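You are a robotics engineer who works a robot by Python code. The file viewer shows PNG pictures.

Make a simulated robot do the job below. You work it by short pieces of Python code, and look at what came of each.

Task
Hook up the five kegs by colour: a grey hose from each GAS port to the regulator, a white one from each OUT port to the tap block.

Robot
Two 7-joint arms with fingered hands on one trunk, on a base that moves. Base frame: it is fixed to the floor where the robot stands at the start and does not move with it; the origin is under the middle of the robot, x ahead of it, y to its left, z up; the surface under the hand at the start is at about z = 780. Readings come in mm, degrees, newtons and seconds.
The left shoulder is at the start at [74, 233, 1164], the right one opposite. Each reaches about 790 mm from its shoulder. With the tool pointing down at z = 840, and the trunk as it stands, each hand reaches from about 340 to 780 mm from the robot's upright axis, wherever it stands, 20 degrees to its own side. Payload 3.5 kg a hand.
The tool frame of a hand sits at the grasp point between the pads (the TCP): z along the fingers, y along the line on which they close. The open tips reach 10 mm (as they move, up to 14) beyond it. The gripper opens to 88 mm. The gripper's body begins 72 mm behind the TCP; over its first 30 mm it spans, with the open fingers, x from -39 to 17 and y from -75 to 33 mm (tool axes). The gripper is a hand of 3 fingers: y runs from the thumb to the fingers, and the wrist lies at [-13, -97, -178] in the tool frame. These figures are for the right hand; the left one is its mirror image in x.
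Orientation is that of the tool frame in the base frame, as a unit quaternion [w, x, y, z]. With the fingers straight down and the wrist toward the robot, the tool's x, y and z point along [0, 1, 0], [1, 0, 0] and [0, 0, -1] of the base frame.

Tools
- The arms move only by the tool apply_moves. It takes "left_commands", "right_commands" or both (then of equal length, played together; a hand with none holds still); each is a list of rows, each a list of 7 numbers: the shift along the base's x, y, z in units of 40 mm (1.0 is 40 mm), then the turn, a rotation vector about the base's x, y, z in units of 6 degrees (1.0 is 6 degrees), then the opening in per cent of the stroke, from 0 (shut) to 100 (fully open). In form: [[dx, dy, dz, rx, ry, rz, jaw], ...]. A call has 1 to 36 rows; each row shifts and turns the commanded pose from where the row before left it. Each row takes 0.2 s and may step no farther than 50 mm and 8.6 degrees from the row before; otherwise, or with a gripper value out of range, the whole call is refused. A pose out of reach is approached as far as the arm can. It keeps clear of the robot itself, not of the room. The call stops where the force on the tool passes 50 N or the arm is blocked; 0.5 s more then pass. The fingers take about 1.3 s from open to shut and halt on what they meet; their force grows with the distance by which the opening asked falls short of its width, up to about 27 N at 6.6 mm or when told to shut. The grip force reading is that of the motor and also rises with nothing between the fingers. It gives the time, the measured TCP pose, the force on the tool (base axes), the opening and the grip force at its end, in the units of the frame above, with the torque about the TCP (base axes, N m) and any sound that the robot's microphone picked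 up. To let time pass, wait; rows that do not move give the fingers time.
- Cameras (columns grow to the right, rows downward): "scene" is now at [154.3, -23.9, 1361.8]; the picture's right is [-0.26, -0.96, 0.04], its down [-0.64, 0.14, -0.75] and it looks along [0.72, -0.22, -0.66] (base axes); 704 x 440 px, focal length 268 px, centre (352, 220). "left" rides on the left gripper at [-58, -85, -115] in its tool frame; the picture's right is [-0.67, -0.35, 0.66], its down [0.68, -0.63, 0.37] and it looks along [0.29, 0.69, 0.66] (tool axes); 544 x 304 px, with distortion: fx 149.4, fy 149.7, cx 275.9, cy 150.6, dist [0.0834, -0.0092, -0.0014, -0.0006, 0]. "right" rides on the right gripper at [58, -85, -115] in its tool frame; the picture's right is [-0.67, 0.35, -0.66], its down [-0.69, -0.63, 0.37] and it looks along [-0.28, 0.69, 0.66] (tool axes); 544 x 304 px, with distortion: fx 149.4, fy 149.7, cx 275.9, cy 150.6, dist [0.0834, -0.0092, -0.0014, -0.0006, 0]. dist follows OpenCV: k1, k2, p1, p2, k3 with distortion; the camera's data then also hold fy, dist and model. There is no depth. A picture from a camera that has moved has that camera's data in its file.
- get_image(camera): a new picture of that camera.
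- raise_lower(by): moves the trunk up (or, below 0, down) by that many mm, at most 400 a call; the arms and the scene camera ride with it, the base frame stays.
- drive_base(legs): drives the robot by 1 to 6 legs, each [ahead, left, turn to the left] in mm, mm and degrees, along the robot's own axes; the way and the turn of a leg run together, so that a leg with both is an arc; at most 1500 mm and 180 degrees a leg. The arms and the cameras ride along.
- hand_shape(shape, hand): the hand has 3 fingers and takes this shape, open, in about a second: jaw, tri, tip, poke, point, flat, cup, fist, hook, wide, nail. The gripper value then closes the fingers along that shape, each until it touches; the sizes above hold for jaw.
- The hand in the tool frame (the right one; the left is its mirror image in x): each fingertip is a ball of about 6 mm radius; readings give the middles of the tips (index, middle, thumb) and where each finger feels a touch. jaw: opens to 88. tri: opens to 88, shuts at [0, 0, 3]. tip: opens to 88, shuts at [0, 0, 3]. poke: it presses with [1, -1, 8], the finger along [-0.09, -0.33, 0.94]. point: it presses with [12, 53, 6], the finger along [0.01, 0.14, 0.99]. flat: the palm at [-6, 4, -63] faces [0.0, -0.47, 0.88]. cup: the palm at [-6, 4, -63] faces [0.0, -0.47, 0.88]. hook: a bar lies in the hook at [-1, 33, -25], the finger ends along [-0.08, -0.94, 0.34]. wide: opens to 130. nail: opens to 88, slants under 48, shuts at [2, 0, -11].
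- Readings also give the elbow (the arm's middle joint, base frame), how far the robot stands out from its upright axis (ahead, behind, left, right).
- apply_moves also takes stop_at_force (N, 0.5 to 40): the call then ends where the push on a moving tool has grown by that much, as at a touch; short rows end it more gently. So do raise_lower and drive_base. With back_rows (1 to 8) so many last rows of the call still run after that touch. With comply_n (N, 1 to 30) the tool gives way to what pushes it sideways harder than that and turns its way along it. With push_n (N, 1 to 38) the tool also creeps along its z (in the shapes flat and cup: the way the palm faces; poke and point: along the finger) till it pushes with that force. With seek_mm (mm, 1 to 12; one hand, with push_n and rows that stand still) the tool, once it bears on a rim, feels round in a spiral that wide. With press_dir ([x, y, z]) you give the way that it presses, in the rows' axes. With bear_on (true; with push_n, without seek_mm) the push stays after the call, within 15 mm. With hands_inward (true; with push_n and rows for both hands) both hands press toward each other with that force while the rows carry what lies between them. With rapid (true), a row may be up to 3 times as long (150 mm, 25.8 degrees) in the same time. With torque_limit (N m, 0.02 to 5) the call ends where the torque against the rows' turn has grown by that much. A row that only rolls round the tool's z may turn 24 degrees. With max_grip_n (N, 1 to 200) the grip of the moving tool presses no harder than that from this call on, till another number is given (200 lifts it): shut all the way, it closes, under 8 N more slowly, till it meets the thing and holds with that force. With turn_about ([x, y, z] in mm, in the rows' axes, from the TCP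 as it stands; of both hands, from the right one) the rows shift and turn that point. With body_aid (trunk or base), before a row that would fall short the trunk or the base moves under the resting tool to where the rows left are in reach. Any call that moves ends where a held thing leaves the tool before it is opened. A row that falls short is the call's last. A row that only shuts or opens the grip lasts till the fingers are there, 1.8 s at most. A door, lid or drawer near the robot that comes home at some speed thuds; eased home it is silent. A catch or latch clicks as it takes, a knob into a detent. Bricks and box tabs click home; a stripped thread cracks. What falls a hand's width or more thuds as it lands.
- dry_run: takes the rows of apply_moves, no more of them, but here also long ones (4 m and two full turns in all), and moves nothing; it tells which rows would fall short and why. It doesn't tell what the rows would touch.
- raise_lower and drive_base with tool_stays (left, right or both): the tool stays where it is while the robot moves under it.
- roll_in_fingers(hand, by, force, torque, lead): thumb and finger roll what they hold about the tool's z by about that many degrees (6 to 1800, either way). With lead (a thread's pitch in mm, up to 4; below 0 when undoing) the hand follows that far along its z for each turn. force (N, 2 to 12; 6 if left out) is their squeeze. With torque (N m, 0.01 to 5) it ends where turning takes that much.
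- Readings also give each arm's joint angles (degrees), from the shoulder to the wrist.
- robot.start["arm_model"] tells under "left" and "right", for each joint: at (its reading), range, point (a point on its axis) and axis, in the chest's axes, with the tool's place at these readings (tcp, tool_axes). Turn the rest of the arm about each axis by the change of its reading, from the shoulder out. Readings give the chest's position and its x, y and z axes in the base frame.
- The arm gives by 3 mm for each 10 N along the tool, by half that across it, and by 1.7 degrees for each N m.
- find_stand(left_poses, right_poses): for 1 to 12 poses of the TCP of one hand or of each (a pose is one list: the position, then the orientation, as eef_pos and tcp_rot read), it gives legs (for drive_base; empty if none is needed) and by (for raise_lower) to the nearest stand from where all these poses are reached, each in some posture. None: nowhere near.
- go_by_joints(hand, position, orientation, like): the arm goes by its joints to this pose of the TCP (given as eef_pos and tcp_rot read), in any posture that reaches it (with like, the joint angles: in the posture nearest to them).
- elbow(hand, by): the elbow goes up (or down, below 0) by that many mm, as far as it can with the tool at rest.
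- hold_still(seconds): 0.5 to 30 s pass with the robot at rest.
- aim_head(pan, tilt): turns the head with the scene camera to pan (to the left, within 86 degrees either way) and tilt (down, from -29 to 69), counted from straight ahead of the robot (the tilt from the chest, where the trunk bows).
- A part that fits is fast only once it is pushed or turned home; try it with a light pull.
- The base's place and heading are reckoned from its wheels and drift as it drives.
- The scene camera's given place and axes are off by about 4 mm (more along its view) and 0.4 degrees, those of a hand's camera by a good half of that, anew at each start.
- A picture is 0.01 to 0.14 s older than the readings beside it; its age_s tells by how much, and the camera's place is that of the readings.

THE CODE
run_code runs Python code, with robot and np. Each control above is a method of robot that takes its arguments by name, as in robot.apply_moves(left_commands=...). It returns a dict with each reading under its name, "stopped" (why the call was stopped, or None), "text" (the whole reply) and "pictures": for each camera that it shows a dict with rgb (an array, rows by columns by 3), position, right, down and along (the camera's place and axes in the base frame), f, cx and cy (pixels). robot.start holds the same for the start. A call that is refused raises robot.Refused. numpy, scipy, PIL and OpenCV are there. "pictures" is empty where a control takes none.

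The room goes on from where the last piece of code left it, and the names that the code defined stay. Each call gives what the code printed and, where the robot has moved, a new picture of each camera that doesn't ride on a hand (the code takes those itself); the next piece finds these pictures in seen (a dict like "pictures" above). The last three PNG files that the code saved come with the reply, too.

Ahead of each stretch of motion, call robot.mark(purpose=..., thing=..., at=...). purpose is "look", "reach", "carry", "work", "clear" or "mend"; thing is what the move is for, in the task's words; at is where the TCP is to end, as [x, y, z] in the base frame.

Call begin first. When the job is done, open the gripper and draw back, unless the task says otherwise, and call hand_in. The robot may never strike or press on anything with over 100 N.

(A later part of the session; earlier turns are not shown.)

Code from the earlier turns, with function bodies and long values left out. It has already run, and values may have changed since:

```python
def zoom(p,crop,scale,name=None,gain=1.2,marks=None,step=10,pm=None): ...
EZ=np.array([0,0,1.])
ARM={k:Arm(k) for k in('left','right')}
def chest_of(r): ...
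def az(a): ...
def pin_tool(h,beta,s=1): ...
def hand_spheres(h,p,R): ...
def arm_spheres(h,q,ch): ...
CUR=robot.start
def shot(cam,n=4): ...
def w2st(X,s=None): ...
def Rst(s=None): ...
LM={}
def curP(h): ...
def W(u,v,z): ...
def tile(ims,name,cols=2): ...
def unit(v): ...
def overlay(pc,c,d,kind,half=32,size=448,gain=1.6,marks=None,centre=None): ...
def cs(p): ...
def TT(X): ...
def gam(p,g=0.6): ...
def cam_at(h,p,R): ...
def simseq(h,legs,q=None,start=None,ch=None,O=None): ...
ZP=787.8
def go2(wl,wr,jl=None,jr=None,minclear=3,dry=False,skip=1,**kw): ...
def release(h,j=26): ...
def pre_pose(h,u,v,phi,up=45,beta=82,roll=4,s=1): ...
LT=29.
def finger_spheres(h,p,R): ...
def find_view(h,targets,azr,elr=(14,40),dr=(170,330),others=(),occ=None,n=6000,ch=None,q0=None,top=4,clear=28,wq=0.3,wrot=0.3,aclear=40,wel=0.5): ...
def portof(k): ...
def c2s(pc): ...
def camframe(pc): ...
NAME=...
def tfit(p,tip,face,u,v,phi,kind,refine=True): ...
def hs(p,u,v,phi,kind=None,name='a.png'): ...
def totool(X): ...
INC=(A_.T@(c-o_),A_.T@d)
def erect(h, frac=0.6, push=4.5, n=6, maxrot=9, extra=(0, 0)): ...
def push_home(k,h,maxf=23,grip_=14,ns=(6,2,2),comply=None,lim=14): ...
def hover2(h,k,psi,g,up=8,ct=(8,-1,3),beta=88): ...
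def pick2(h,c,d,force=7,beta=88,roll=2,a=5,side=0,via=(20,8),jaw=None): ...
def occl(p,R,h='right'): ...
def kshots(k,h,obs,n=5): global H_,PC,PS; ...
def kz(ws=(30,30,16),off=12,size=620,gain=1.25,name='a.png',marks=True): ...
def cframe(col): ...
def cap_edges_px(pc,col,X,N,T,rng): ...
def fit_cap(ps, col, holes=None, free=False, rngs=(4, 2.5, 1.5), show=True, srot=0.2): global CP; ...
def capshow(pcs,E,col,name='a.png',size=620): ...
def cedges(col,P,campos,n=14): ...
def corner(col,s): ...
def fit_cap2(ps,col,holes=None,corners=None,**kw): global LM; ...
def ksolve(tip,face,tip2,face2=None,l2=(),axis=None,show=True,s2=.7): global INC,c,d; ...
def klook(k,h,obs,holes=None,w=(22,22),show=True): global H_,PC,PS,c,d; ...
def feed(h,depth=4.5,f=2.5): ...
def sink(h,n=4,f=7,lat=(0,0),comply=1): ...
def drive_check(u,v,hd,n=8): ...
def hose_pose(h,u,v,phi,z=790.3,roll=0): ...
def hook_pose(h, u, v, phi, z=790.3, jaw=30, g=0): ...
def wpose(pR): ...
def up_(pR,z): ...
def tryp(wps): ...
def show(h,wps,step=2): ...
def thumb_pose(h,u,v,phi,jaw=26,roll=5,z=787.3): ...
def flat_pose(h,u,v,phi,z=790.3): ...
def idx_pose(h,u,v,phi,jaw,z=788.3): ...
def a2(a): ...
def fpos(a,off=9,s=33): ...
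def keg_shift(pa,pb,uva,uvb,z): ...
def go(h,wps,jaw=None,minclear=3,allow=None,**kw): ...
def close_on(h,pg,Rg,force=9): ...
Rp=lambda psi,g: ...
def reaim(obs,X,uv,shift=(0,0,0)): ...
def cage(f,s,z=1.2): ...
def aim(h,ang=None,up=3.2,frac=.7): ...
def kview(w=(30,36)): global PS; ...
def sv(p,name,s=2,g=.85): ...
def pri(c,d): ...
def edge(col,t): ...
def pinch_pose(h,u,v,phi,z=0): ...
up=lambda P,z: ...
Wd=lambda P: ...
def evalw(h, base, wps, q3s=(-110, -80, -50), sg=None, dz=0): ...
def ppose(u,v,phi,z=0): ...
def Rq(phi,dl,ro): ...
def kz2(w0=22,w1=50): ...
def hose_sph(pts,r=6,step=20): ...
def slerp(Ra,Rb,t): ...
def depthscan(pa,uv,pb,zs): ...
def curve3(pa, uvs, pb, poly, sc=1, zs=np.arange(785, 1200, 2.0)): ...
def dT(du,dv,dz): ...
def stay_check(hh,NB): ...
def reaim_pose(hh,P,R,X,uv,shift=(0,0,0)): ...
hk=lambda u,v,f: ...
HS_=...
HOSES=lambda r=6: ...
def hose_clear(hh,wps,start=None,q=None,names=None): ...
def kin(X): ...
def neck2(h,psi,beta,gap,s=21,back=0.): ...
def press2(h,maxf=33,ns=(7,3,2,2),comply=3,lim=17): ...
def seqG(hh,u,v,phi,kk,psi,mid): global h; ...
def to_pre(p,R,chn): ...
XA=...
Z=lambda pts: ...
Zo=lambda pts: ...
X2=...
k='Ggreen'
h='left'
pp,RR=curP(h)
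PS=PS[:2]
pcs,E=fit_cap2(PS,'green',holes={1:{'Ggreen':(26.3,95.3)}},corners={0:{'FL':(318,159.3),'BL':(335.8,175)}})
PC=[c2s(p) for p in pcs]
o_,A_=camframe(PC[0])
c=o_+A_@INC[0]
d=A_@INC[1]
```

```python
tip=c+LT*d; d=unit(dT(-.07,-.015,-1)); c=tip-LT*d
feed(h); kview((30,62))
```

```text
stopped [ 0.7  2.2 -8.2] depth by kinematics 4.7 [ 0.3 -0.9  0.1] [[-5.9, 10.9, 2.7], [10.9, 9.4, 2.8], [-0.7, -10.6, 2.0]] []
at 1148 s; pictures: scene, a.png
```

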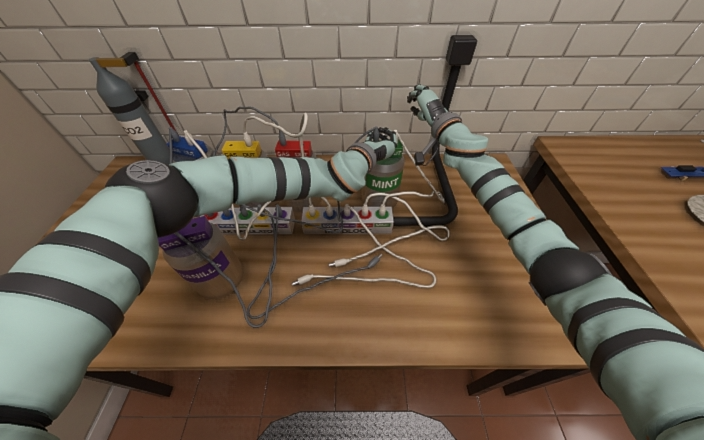

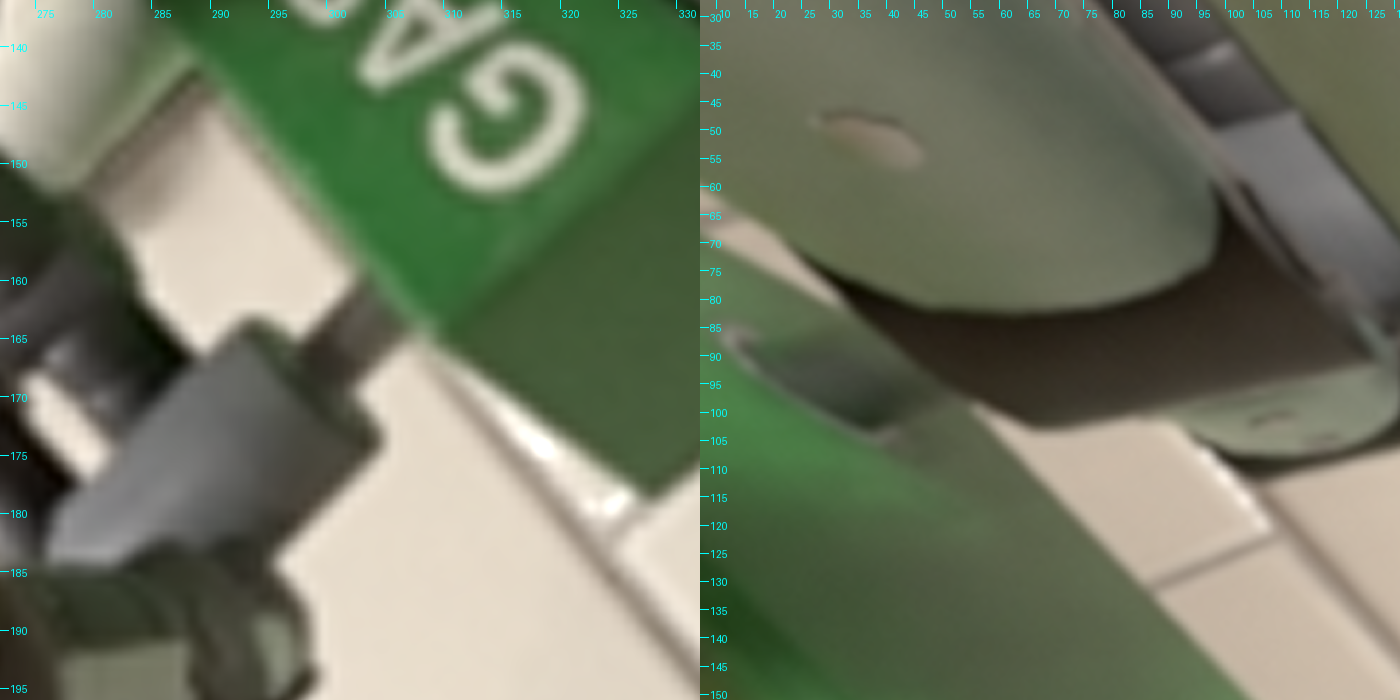

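```python
erect(h,frac=.3,push=4); sink(h); ok=push_home(k,h,maxf=27,grip_=24,comply=1.5,lim=9); print(ok); kview((30,62))
```

```text
None asked [-2.1 -0.5 -0.1] got [-1.5 -0.1 -0.9] [ 0.7 -0.1  1.9] [[-5.9, 10.9, 2.7], [10.9, 9.4, 2.8], [-0.7, -10.6, 2.0]] []
free [ 0.2 -1.6 -3.8] [ 1.1 -0.9  4.7] [[-6.0, 12.3, 2.5], [10.2, 10.5, 4.3], [-0.5, -11.0, 3.4]] []
False F [ 1.66 -3.65 19.1 ] moved [-1.8  -2.05 -3.7 ] [] [[-12.3, 8.8, 3.6], [9.7, 10.6, 4.1], [1.3, -11.1, 2.7]]
False F [ 1.24 -5.4  24.7 ] moved [-0.66 -2.27 -5.3 ] [] [[-12.3, 8.8, 3.6], [9.7, 10.6, 4.1], [2.9, -11.4, 3.5]]
False F [ 0.04 -1.26  9.  ] moved [ -0.71  -1.54 -15.3 ] ['heard: snap'] [[-1.3, 9.9, 3.0], [11.7, 10.3, 4.6], [6.7, -10.6, 1.6]]
True
at 1154 s; pictures: scene, a.png
```

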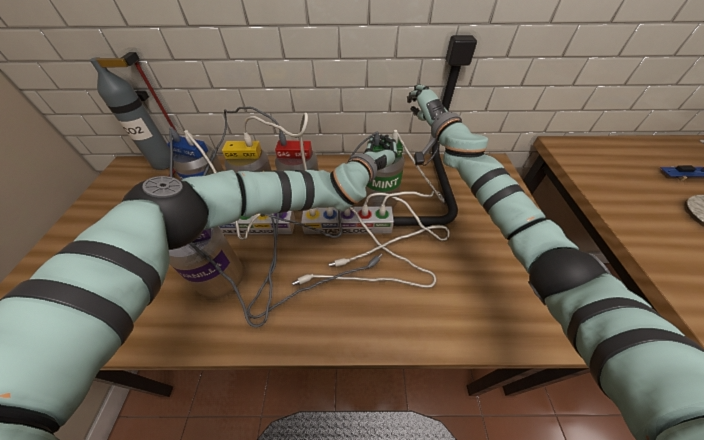

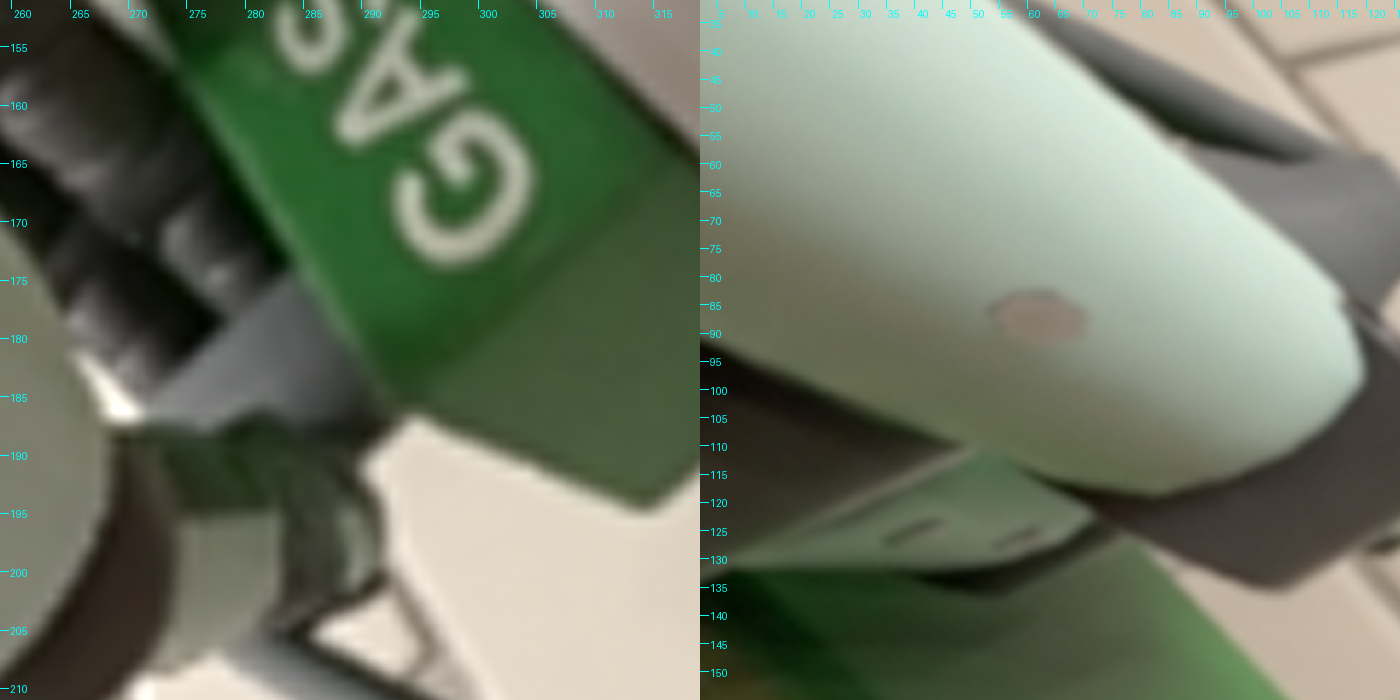

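```python
h='left'; pl,Rl=curP(h); pr,Rr=curP('right')
wl=[(pl+dT(-38,-3,22),Rl),(W(700,-40,1050),Rp(0,68)),(W(590,60,1070),Rp(-10,60))]
h='right'; Rd=Rq(97,10,25); wr=[(pr+dT(-70,-50,20),slerp(Rr,Rd,.15)),(W(660,-240,1030),slerp(Rr,Rd,.75))]
h='left'; show('left',wl,2); show('right',wr,2); hose_clear('left',wl); hose_clear('right',wr); go2(wl,wr,dry=True,vmax=32,skip=2)
```

```text
0 [831. -38. 984.] [ 88.  22. -91.  63. -18. -38.  44.] 0.0 (-2, 'green', 0) elbow [ 484.  253. 1112.]
2 [ 788.  -40. 1008.] [ 90.  28. -91.  80.  -4. -47.  38.] 0.0 (32, 'green', 0) elbow [ 486.  282. 1137.]
4 [ 718.  -39. 1041.] [ 99.  38. -91. 101.  19. -49.  34.] 0.0 (111, 'green', 0) elbow [ 481.  319. 1196.]
6 [ 652.    4. 1059.] [103.  53. -92. 119.  27. -45.  32.] 0.0 (175, 'post1', 13) elbow [ 453.  381. 1235.]
8 [ 598.   52. 1068.] [106.  67. -95. 132.  29. -37.  28.] 0.0 (169, 'purple', 9) elbow [ 409.  438. 1259.]
9 [ 590.   60. 1070.] [106.  69. -95. 134.  29. -35.  27.] 0.0 (167, 'purple', 9) elbow [ 400.  446. 1262.]
0 [ 907. -127. 1041.] [ 61.  24. -21.  54. -43.   2.  69.] 0.0 (50, 'post7', 3) elbow [ 443. -278. 1014.]
2 [ 870. -153. 1052.] [ 60.  41. -40.  72. -26. -15.  84.] 0.0 (72, 'post7', 2) elbow [ 425. -356. 1040.]
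4 [ 804. -188. 1056.] [ 60.  60. -50.  96.  -2. -33.  86.] 0.0 (118, 'post7', 0) elbow [ 388. -429. 1087.]
6 [ 733. -214. 1043.] [ 58.  73. -53. 114.  15. -48.  87.] 0.0 (160, 'post7', 0) elbow [ 349. -469. 1123.]
8 [ 670. -236. 1032.] [ 56.  83. -53. 127.  28. -58.  90.] 0.0 (202, 'green', 0) elbow [ 313. -491. 1154.]
9 [ 660. -240. 1030.] [ 56.  85. -53. 129.  30. -60.  90.] 0.0 (209, 'green', 0) elbow [ 307. -494. 1160.]
left {'W4': (56, 0), 'G2': (197, 0), 'G1': (111, 1), 'G4': (201, 0), 'G5': (283, 0), 'W5': (48, 1), 'W3': (16, 0), 'W2': (62, 0)}
right {'W4': (223, 0), 'G2': (383, 0), 'G1': (345, 0), 'G4': (318, 0), 'G5': (484, 0), 'W5': (229, 0), 'W3': (46, 0), 'W2': (101, 0)}
11 rows (21, 'green', 0, 'left', 2) 0 [106.  69. -96. 134.  29. -35.  27.] [ 55.  84. -52. 129.  30. -60.  90.]
at 1154 s; pictures: scene
```

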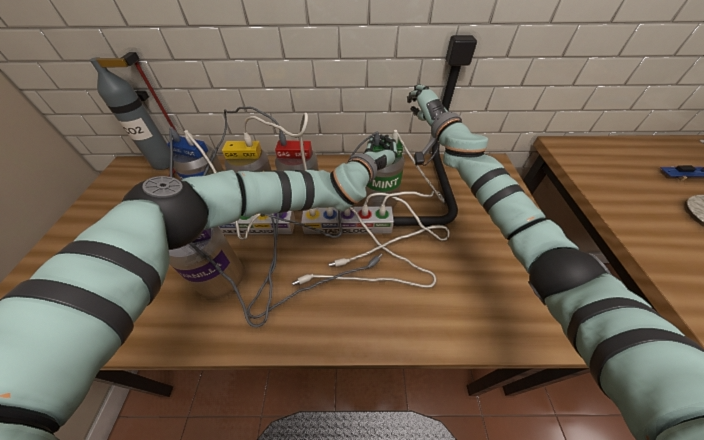

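```python
h='left'; wl=[(pl+dT(-38,-3,24),Rl),(W(690,-40,1050),Rp(0,68)),(W(590,90,1065),Rp(-15,62))]
hose_clear('left',wl)
robot.mark(purpose='clear',thing='let go of the mint GAS plug',at=[float(x) for x in wl[-1][0]])
release('left',27); go2(wl,wr,jl=12,jr=26,vmax=32,skip=2)
PD=[shot('scene',6),shot('left',5),shot('right',5)]
zoom(gam(PD[0],.85),(200,70,520,350),4.5,step=20).save('a.png'); sv(PD[1],'b.png',2); sv(PD[2],'c.png',2)
```

```text
left {'W4': (56, 0), 'G2': (197, 0), 'G1': (111, 1), 'G4': (201, 0), 'G5': (283, 0), 'W5': (48, 1), 'W3': (16, 0), 'W2': (62, 0)}
12 rows (22, 'green', 0, 'left', 2) 0 [104.  77. -97. 134.  20. -21.  21.] [ 54.  84. -51. 129.  31. -61.  89.] 
t 1158.3 stop=None | T [ 589.1   88.  1065.3] F [-0.1  0.5  0.9] w 11.3 gf 0.0 q [102  77 -95 135  21 -23  21] || left joints allow a turn about the tool's z of: [50.0, -150.0] ; right joints allow a turn about the tool's z of: [130.0, -30.0]
t 1158.3 stop=None | T [ 659.4 -239.2 1030. ] F [-0.  -1.1 -0.7] w 21.9 gf 0.1 q [ 52  84 -48 130  31 -61  88] || left joints allow a turn about the tool's z of: [50.0, -150.0] ; right joints allow a turn about the tool's z of: [130.0, -30.0]
at 1158 s; pictures: scene, a.png, b.png, c.png
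```

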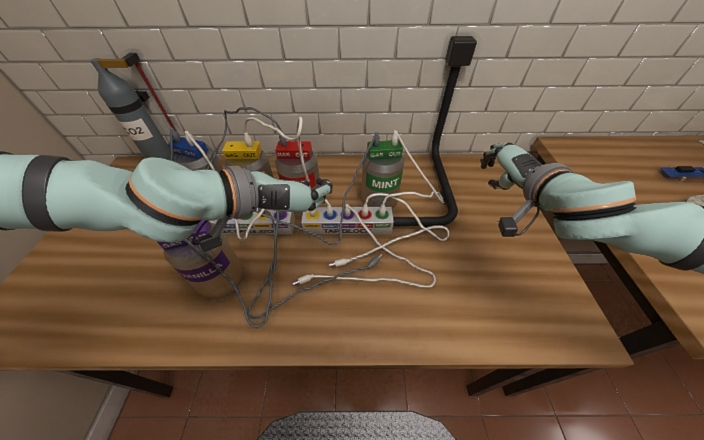

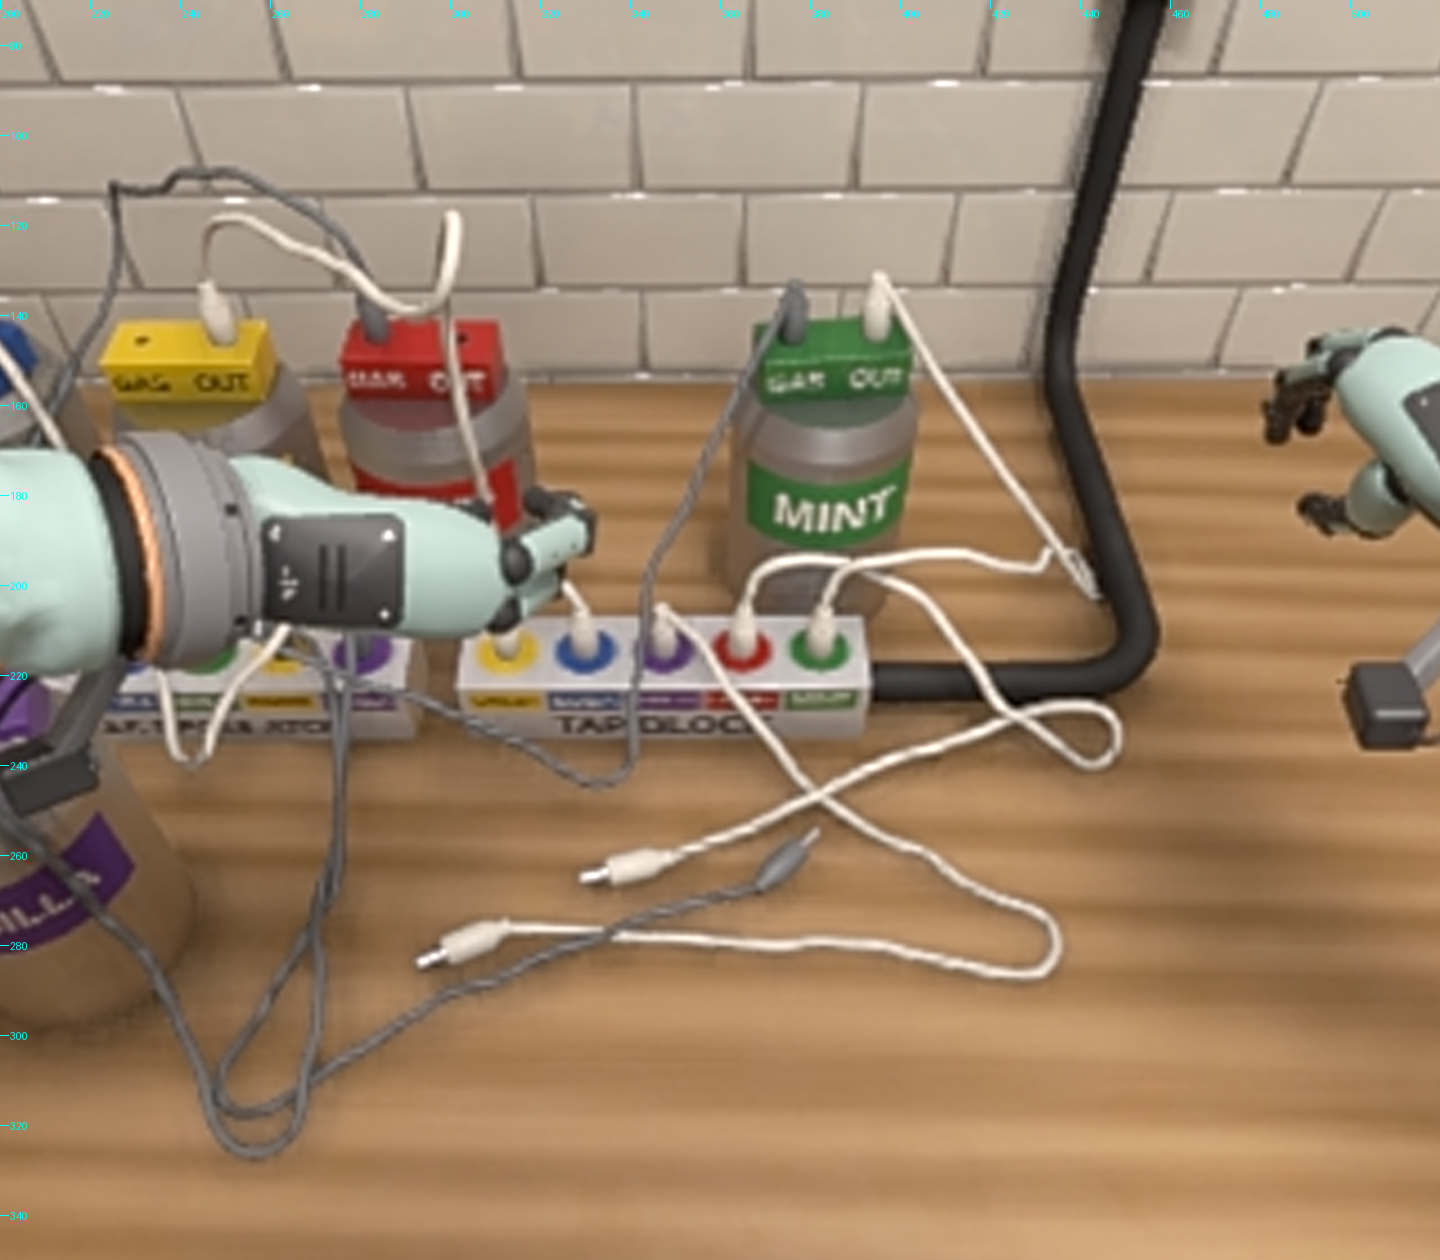

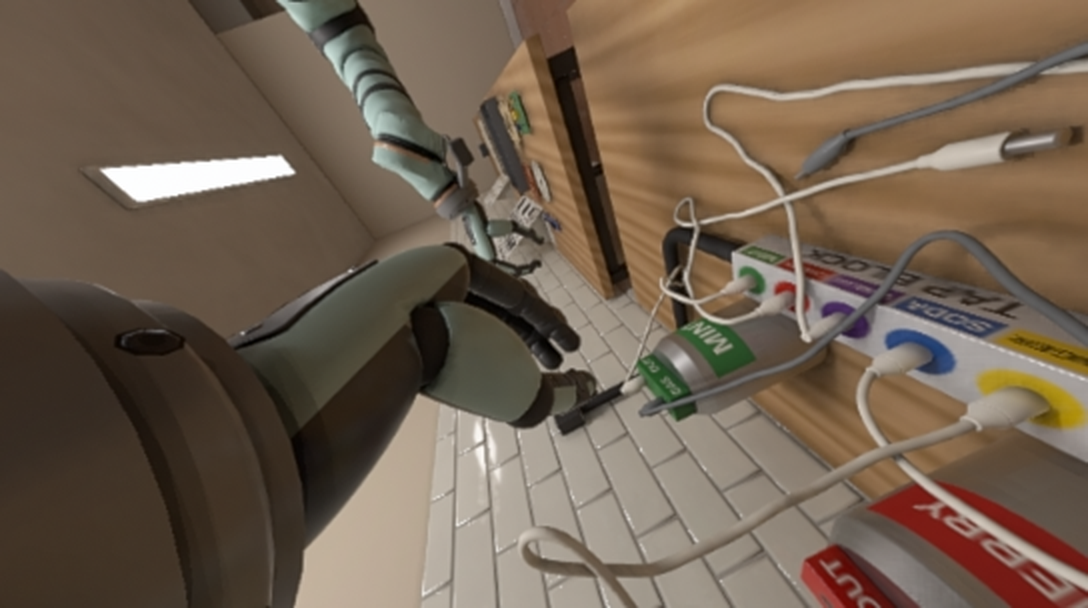

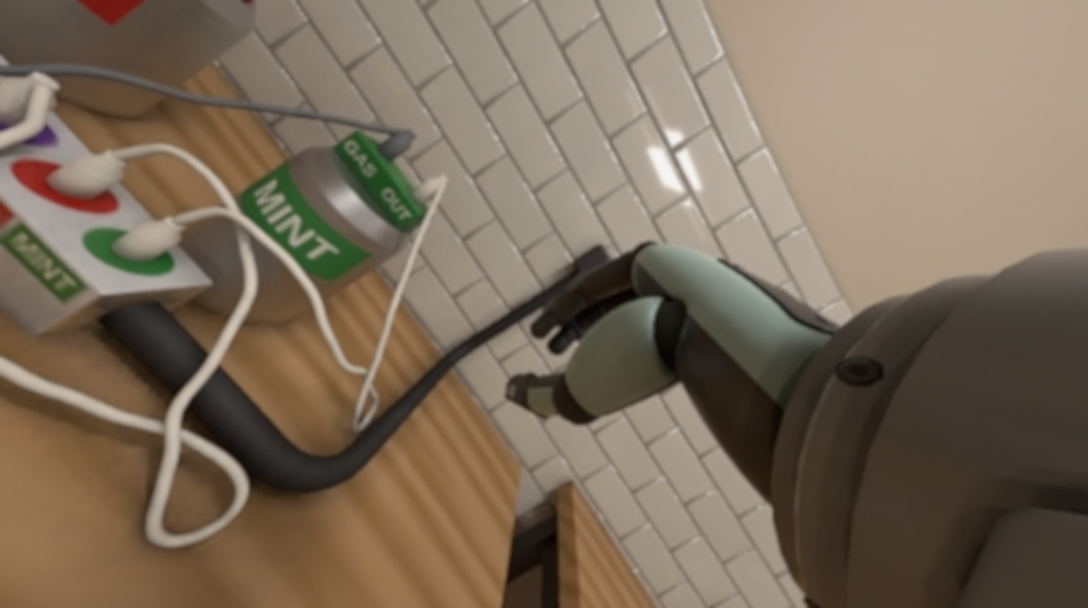

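```python
tile([zoom(gam(PD[1],.85),(370,75,420,125),14,step=10),zoom(gam(PD[0],.85),(365,230,400,265),20,step=10)],'a.png',2)
pa,pb=cs(PD[0]),cs(PD[1])
print('G3'); X3=curve3(pa,Z([(785,305),(740,395),(700,470),(660,550),(640,620),(635,700),(630,765),(595,783),(530,748),(470,722)]),pb,[(645,410),(700,392),(760,372),(810,355),(860,312),(905,262),(935,236),(965,238),(1000,275),(1040,310),(1088,340)],sc=2,zs=np.arange(783,1030,1.))
print('W5'); X5=curve3(pa,Z([(420,311),(447,290),(457,240),(452,213),(447,330),(455,390),(472,450),(488,500)]),pb,[(635,606),(600,570),(570,540),(540,531),(523,545),(540,565),(600,570),(660,565),(720,535),(800,495),(880,455),(970,425)],sc=2,zs=np.arange(880,1200,1.))
print('W1'); X1=curve3(pa,Z([(700,645),(745,715),(790,775),(850,825),(920,853),(990,895)]),pb,[(808,338),(800,280),(795,230),(785,195),(765,170),(735,140),(708,120)],sc=2,zs=np.arange(783,900,1.))
print('W2'); curve3(pa,Z([(720,843),(780,815),(860,778),(920,755)]),pb,[(920,162),(850,178),(790,197),(740,214),(700,222)],sc=2,zs=np.arange(783,900,1.))
```

```text
G3
(374.44444444444446, 137.77777777777777) [ 824.  -28. 1003.] 0.0
(364.44444444444446, 157.77777777777777) [800.  -5. 963.] 0.1
(355.55555555555554, 174.44444444444446) [776.  17. 931.] 0.1
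(346.66666666666663, 192.22222222222223) [752.  39. 894.] 0.0
(342.22222222222223, 207.77777777777777) [728.  51. 862.] 0.2
(341.1111111111111, 225.55555555555554) [696.  54. 829.] 0.2
(340.0, 240.0) [667.  57. 806.] 0.2
(332.22222222222223, 244.0) [650.  76. 812.] 1.3
(317.77777777777777, 236.22222222222223) [652. 109. 842.] 0.1
(304.44444444444446, 230.44444444444446) [655. 139. 862.] 0.1
W5
(293.3333333333333, 139.11111111111111) [ 670.  126. 1101.] 0.0
(299.3333333333333, 134.44444444444446) [ 720.  126. 1078.] 0.1
(301.55555555555554, 123.33333333333334) [ 721.  118. 1101.] 0.0
(300.44444444444446, 117.33333333333334) [ 752.  125. 1096.] 0.1
(299.3333333333333, 143.33333333333331) [ 721.  129. 1058.] 0.1
(301.1111111111111, 156.66666666666669) [ 719.  130. 1027.] 0.1
(304.8888888888889, 170.0) [726. 128. 987.] 0.1
(308.44444444444446, 181.11111111111111) [732. 126. 949.] 0.2
W1
(355.55555555555554, 213.33333333333334) [723.  17. 846.] 0.0
(365.55555555555554, 228.88888888888889) [687.  -9. 827.] 0.2
(375.55555555555554, 242.22222222222223) [656. -34. 811.] 0.1
(388.8888888888889, 253.33333333333334) [629. -66. 801.] 0.0
(404.44444444444446, 259.55555555555554) [ 622. -106.  783.] 0.9
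(420.0, 268.8888888888889) [ 596. -141.  783.] 0.1
W2
(360.0, 257.33333333333337) [629.   6. 784.] 0.0
(373.33333333333337, 251.11111111111111) [641. -28. 793.] 0.1
(391.1111111111111, 242.88888888888889) [663. -75. 798.] 0.1
(404.44444444444446, 237.77777777777777) [ 682. -112.  795.] 0.0
at 1158 s; pictures: a.png
```

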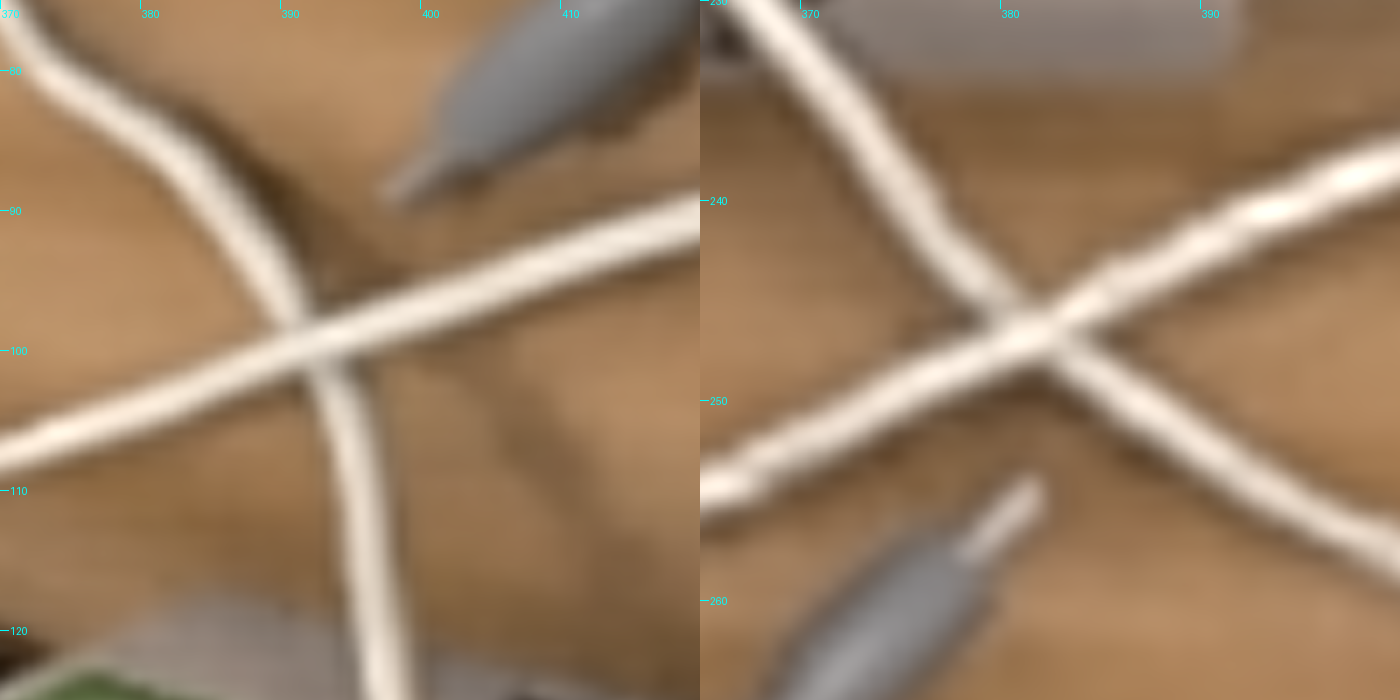

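```python
HS_['G3']=[(837,-35,1012)]+[tuple(x) for x in X3]+[(662,238,873),(706,268,875),(733,311,868)]
HS_['W5']=[(839,281,1012),(833,270,1041)]+[tuple(x) for x in XA[:6]]+[(670,126,1101),(664,114,1115),(676,110,1133),(692,113,1130),(709,124,1099),(721,129,1058),(719,130,1027),(726,128,987),(732,126,949),(732,127,866)]
HS_['W1']=[(735,35,866)]+[tuple(x) for x in X1]
HS_['W2']=[(735,-11,866)]+[tuple(x) for x in X2]
h='right'; k='Ored'; KIND='w'; psi=18; hv=hover2(h,k,psi,81,ct=(4,-1.5,3),up=9); ch=chest_of(CUR)
pre=pre_pose(h,609,52,97,up=26,beta=88,roll=2); g0=pre_pose(h,609,52,97,up=0,beta=88,roll=2)
wr=[(W(620,-60,940),Rq(97,2,6)),(W(609,45,860),pre[1]),pre]
wc=[(W(607,48,845),Rq(97,5,15)),(W(630,35,945),Rq(101,15,45)),(W(735,50,1030),Rq(108,45,68)),(hv[0]+dT(-28,-32,20),Rq(110,74,77)),hv]
simseq(h,[('reach',wr+[g0]),('carry',wc),('press',[(hv[0]-28*EZ,Rp(psi,86))])]); hose_clear(h,wr+[g0]); hose_clear(h,wc,start=g0,q=np.array([47,16,-50,100,41,-103,91.]))
qr,er=ARM[h].ik(ch[1].T@(hv[0]-ch[0]),ch[1].T@hv[1],np.array([95,12,-100,45,-70,-25,110.]),40,margin=4); print(qr.round(0),er)
So=arm_spheres('right',qr,ch)[0]; Og=np.vstack([hand_spheres('right',*hv),finger_spheres('right',*hv)]); HG=portof(k)
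q0=np.array([60,25,-30,70,0,-10,30.])
V=find_view('left',[HG+2*EZ,HG+12*EZ],(105,165),elr=(10,30),dr=(120,300),others=[So,HOSES()],occ=[Og,Og],aclear=20,clear=22,q0=q0,n=12000,top=8)
```

```text
reach 12 {'qend': array([ 62.,  22., -72.,  93.,  46., -90., 106.]), 'err': 0.0, 'marg': 14, 'clear': (21, 'table', 2)}
carry 21 {'qend': array([ 105.,    9., -130.,   39.,  -75.,  -33.,  143.]), 'err': 0.0, 'marg': 17, 'clear': (15, 'other arm', -1)}
press 3 {'qend': array([  99.,    6., -128.,   33.,  -73.,  -37.,  137.]), 'err': 0.0, 'marg': 18, 'clear': (4, 'red', 0)}
right {'W4': (82, 10), 'G2': (148, 12), 'G1': (140, 12), 'G4': (260, 9), 'G5': (304, 11), 'W5': (98, 10), 'W3': (99, 6), 'W2': (82, 8), 'G3': (6, 12), 'W1': (51, 12)}
right {'W4': (85, 18), 'G2': (148, 0), 'G1': (140, 0), 'G4': (26, 21), 'G5': (230, 21), 'W5': (-10, 18), 'W3': (108, 19), 'W2': (66, 19), 'G3': (6, 0), 'W1': (51, 0)}
[ 100.   12. -113.   40.  -95.  -25.  142.] 0.0
437 found
tcp [ 782.  367. 1052.] cam [ 637.  319. 1048.] az 140 el 14 L 272 rot 28 sc 2.31 [ 35.  54. -13.  97.  21. -34.  45.] [509.  28.]
tcp [ 869.  254. 1108.] cam [ 729.  283. 1054.] az 129 el 23 L 187 rot 17 sc 2.25 [ 65.  53. -44.  69.   4.  10.  27.] [514.  63.]
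tcp [ 824.  348. 1014.] cam [ 686.  311. 1068.] az 133 el 21 L 239 rot 47 sc 2.67 [ 49.  56. -26.  81.  48. -36.  49.] [520.  79.]
tcp [ 859.  322. 1117.] cam [ 717.  348. 1067.] az 122 el 20 L 248 rot 14 sc 2.13 [ 66.  62. -49.  66.   8.  18.  29.] [519.  19.]
tcp [ 708.  327. 1036.] cam [ 595.  224. 1030.] az 163 el 11 L 259 rot 50 sc 2.52 [ 27.  13.   1. 118. -10. -64.  41.] [512.  22.]
tcp [ 808.  390. 1030.] cam [ 664.  354. 1068.] az 131 el 18 L 283 rot 37 sc 2.45 [ 52.  69. -38.  83.  51. -24.  42.] [517.  25.]
tcp [ 865.  278. 1112.] cam [ 728.  316. 1056.] az 124 el 21 L 213 rot 15 sc 2.04 [ 66.  56. -47.  63.   4.  23.  27.] [515.  61.]
tcp [ 811.  361. 1052.] cam [ 662.  332. 1072.] az 134 el 20 L 270 rot 31 sc 2.16 [ 48.  64. -30.  86.  39. -21.  46.] [509.  79.]
at 1158 s; pictures: none, as the robot has not moved
```

```python
PO,RO=reaim_pose('left',V[0][1],V[0][2],HG+6*EZ,(498,55),shift=(8,-6,4)); print(TT(PO),TT(cam_at('left',PO,RO)['position']))
pl,Rl=curP('left')
wl=[(W(610,220,1105),slerp(Rl,RO,.5)),(W(700,340,1085),slerp(Rl,RO,.9)),(PO,RO)]
show('left',wl,2); hose_clear('left',wl); go2(wl,wr,dry=True,vmax=36)
```

```text
[ 792.7  353.3 1055.7] [ 644.9  313.3 1052.3]
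0 [ 589.   88. 1065.] [102.  76. -95. 134.  21. -24.  21.] 0.0 (132, 'purple', 9) elbow [ 376.  476. 1252.]
2 [ 593.  114. 1073.] [ 93.  81. -88. 136.  16. -24.  28.] 0.0 (125, 'purple', 9) elbow [ 354.  499. 1233.]
4 [ 600.  156. 1086.] [ 78.  88. -74. 138.   7. -25.  45.] 0.0 (119, 'purple', 9) elbow [ 317.  525. 1213.]
6 [ 608.  200. 1098.] [ 65.  94. -61. 138.  -2. -28.  64.] 0.0 (118, 'purple', 9) elbow [ 283.  540. 1206.]
8 [ 630.  245. 1100.] [ 54.  96. -52. 134. -10. -31.  83.] 0.0 (105, 'purple', 9) elbow [ 266.  546. 1200.]
10 [ 665.  294. 1093.] [ 48.  94. -48. 127. -13. -33.  96.] 0.0 (80, 'post1', 6) elbow [ 266.  548. 1185.]
12 [ 716.  338. 1080.] [ 48.  87. -47. 115.  -9. -34. 102.] 0.0 (54, 'post1', 9) elbow [ 286.  542. 1159.]
14 [ 782.  352. 1059.] [ 54.  76. -50.  99.  -7. -31.  99.] 0.0 (34, 'post1', 8) elbow [ 333.  519. 1124.]
15 [ 793.  353. 1056.] [ 55.  74. -51.  96.  -7. -30.  99.] 0.0 (33, 'post1', 8) elbow [ 340.  514. 1120.]
left {'W4': (72, 15), 'G2': (189, 15), 'G1': (42, 15), 'G4': (74, 15), 'G5': (126, 15), 'W5': (58, 4), 'W3': (269, 0), 'W2': (237, 0), 'G3': (169, 15), 'W1': (238, 0)}
15 rows (33, 'post1', 8, 'left', 15) 0 [ 55.  74. -51.  96.  -7. -30.  99.] [ 64.  24. -70.  96.  50. -94. 107.]
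at 1158 s; pictures: scene
```

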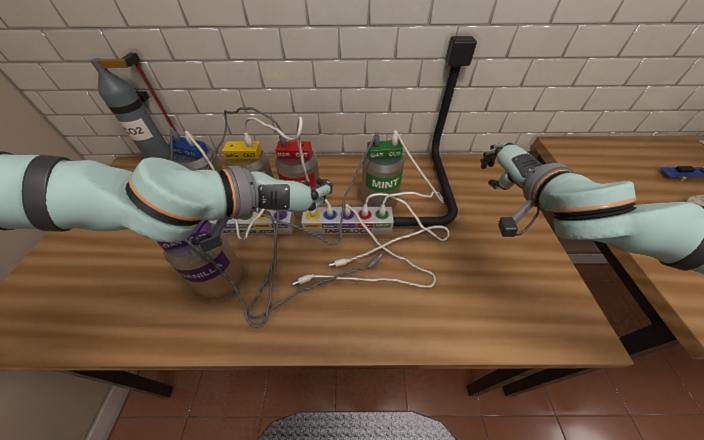

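```python
PO,RO=reaim_pose('left',V[0][1],V[0][2],HG+6*EZ,(498,55),shift=(12,-8,10)); wl[-1]=(PO,RO)
robot.mark(purpose='reach',thing='free plug of the cherry white hose',at=[float(x) for x in g0[0]])
go2(wl,wr,jl=8,jr=26,vmax=36)
p=shot(h,6); hs(p,609,52,97); sv(shot('left',4),'b.png',2)
```

```text
15 rows (42, 'post1', 8, 'left', 14) 0 [ 58.  74. -53.  95.  -3. -30.  96.] [ 64.  24. -70.  96.  50. -94. 107.] 
t 1162.4 stop=None | T [ 798.3  353.  1058.9] F [-0.3 -0.5  1. ] w 6.4 gf 0.0 q [ 58  75 -54  96  -6 -30  99] || left joints allow a turn about the tool's z of: [280.0, -190.0] ; right joints allow a turn about the tool's z of: [70.0, -60.0]
t 1162.4 stop=None | T [610.   51.4 814.9] F [-0.4  0.   0.4] w 21.9 gf 0.1 q [ 64  24 -71  96  51 -94 108] || left joints allow a turn about the tool's z of: [280.0, -190.0] ; right joints allow a turn about the tool's z of: [70.0, -60.0]
at 1162 s; pictures: scene, a.png, b.png
```

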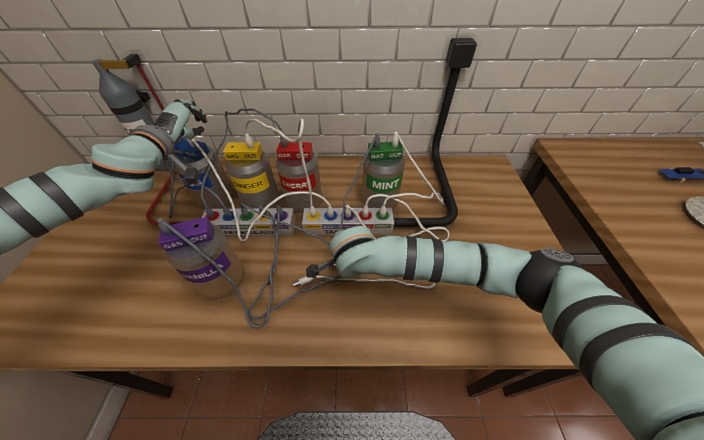

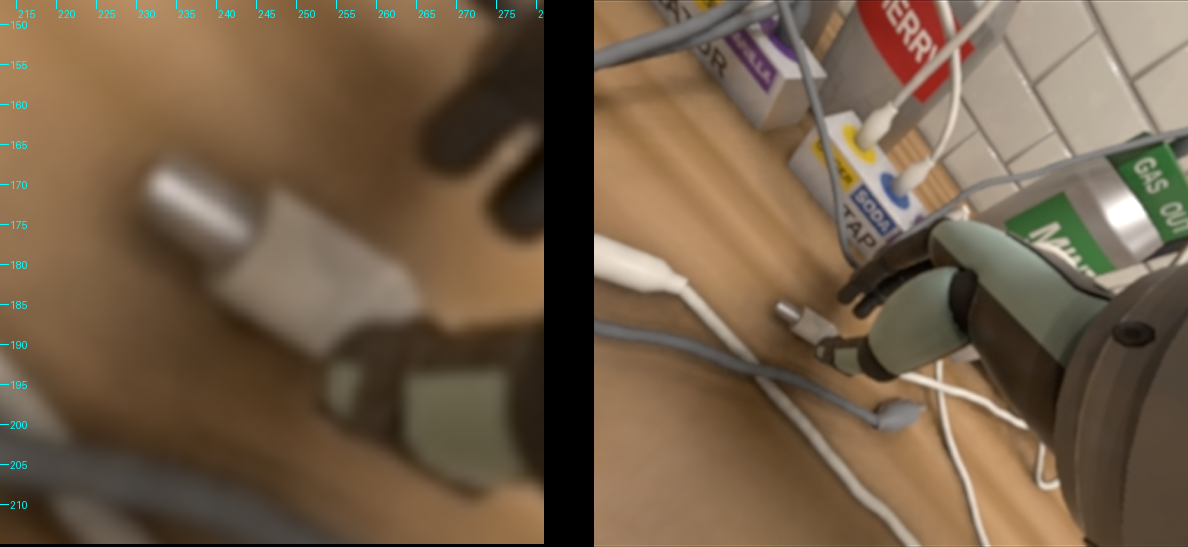

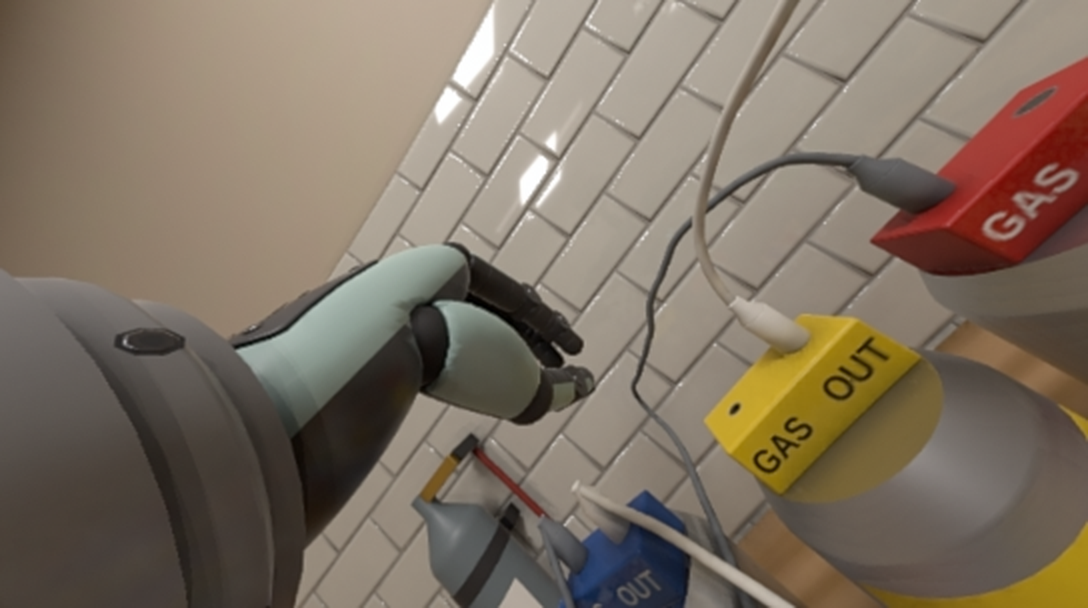

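```python
c,d=tfit(p,(232.3,170.3),(243.5,177),609,52,97,'w',refine=False)
overlay(gam(cs(p),.8),c,d,'w',size=700,gain=1.3,half=30).save('a.png')
```

```text
res [-0.9 -0.5  1.   0.4]
[612.3  53.2 787.8] (107.3, 0.1)
at 1162 s; pictures: a.png
```

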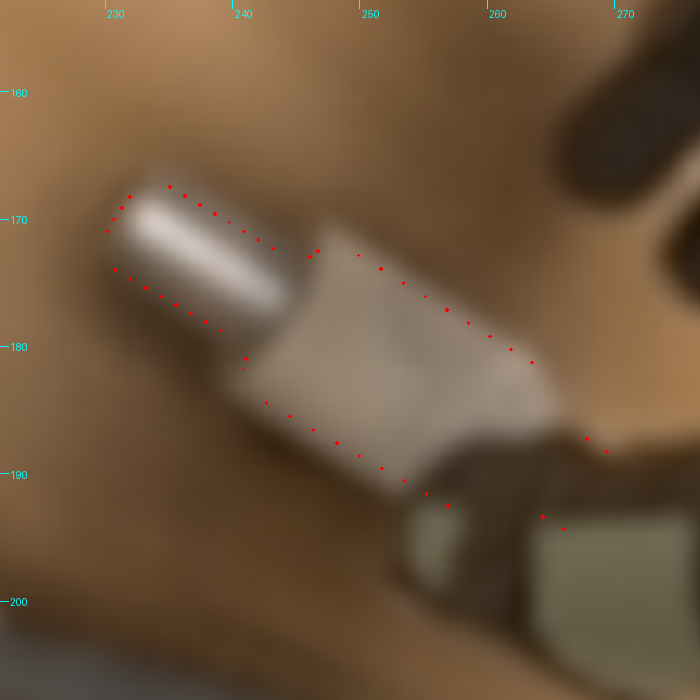

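```python
d=Rst().T@az(103.5); c=W(611.6,54,ZP)
pg,Rg=pick2(h,c,d,a=5,via=(15,7),force=9)
ft=np.array(CUR[h+'_fingertips']); print(ft[0,1]-ft[2,1],ft[1,1]-ft[2,1])
p=shot(h,6); hs(p,611.6,54,103)
```

```text
t 1163.6 stop=None | T [613.   50.3 797.8] F [ 0.4  0.3 -0.2] w 21.9 gf 0.1 q [ 64  25 -73  95  47 -84 100] || right joints allow a turn about the tool's z of: [80.0, -50.0]
t 1165.2 stop=stopped in row 6 (right hand): the force on the tool changed by as much as was asked; the commanded pose now lies on the row's line, as far along as the tool got | T [612.6  50.8 791.7] F [ 0.1 -0.7 -0.3] w 21.9 gf 0.1 q [ 63  25 -73  94  46 -82  99] || right joints allow a turn about the tool's z of: [80.0, -50.0] ; stopped in row 6 (right hand): the force on the tool changed by as much as was asked; the commanded pose now lies on the row's line, as far along as the tool got
off [-0.14 -0.24  1.23]
t 1166.8 stop=None | T [613.1  51.4 789.4] F [ 0.7 -0.6  3.9] w 10.8 gf 8.9 q [ 63  25 -73  94  46 -82  99] || left_mean force: [0.25, -0.08, -0.12] ; right_mean force: [-1.13, -0.1, 2.54] ; right_touch: [[4.8, 6.4, 3.0], [-8.0, 8.2, 3.2], [0.2, -9.1, 3.9]] ; right joints allow a turn about the tool's z of: [80.0, -50.0]
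off [ 0.42  0.28 -1.07] [[5.7, 10.4, 3.4], [-9.1, 11.4, 2.5], [0.1, -11.2, 1.7]]
21.6 22.6
at 1167 s; pictures: scene, a.png
```

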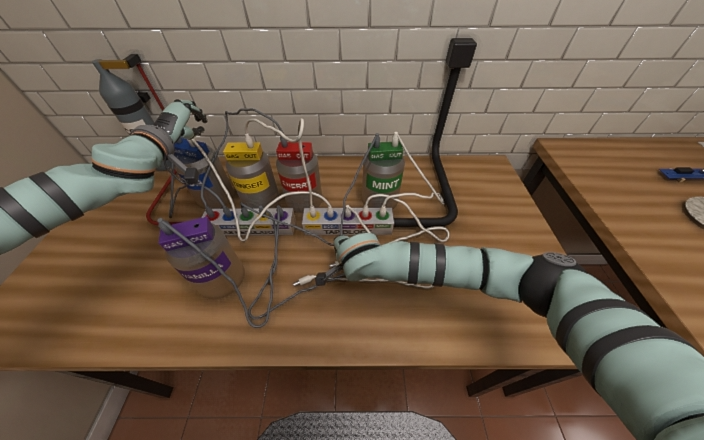

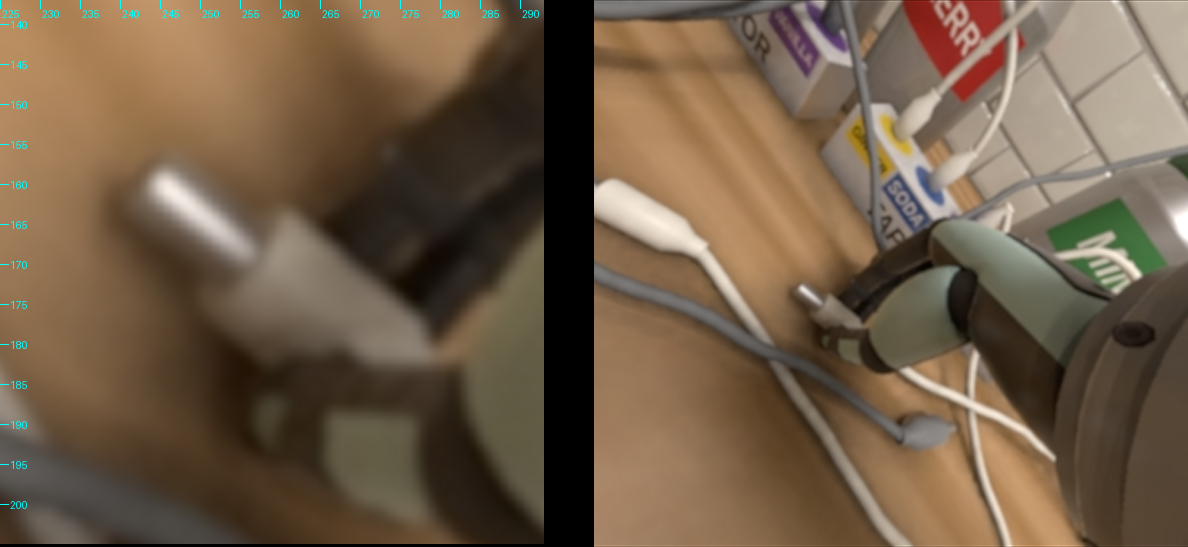

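```python
hv=hover2(h,k,18,82,ct=(4,-1.5,3),up=9)
wc=[(W(606,46,845),Rq(103,5,15)),(W(628,32,945),Rq(104,15,45)),(W(738,48,1030),Rq(108,45,68)),(hv[0]+dT(-26,-30,20),Rq(109,74,77)),hv]
simseq(h,[('carry',wc)]); hose_clear(h,wc)
robot.mark(purpose='carry',thing='white hose plug to the OUT port of the cherry keg',at=[float(x) for x in hv[0]])
go(h,wc,vmax=26,max_grip_n=13)
print(CUR[h+'_fingertips'])
kshots(k,h,'left',4); sv(PS[0],'b.png',2); sv(PS[1],'c.png',2); PS=PS[:2]; kz2(50,45)
```

```text
carry 20 {'qend': array([ 103.,   10., -125.,   40.,  -78.,  -32.,  140.]), 'err': 0.0, 'marg': 22, 'clear': (24, 'post11', 0)}
right {'W4': (83, 17), 'G2': (144, 0), 'G1': (136, 0), 'G4': (27, 20), 'G5': (230, 20), 'W5': (-11, 17), 'W3': (108, 18), 'W2': (65, 18), 'G3': (1, 0), 'W1': (51, 0)}
t 1172.2 stop=None | T [ 839.   152.4 1015.8] F [ 0.6 -0.3 -0.5] w 11.5 gf 12.9 q [ 104   11 -123   43  -76  -31  136] || right_touch: [[5.1, 8.6, 3.0], [-7.8, 7.3, 2.9], [0.6, -7.0, 1.7]] ; right joints allow a turn about the tool's z of: [70.0, -40.0]
[[5.7, 10.4, 3.4], [-9.1, 11.4, 2.5], [0.8, -10.4, 1.4]]
at 1172 s; pictures: scene, b.png, c.png, a.png
```

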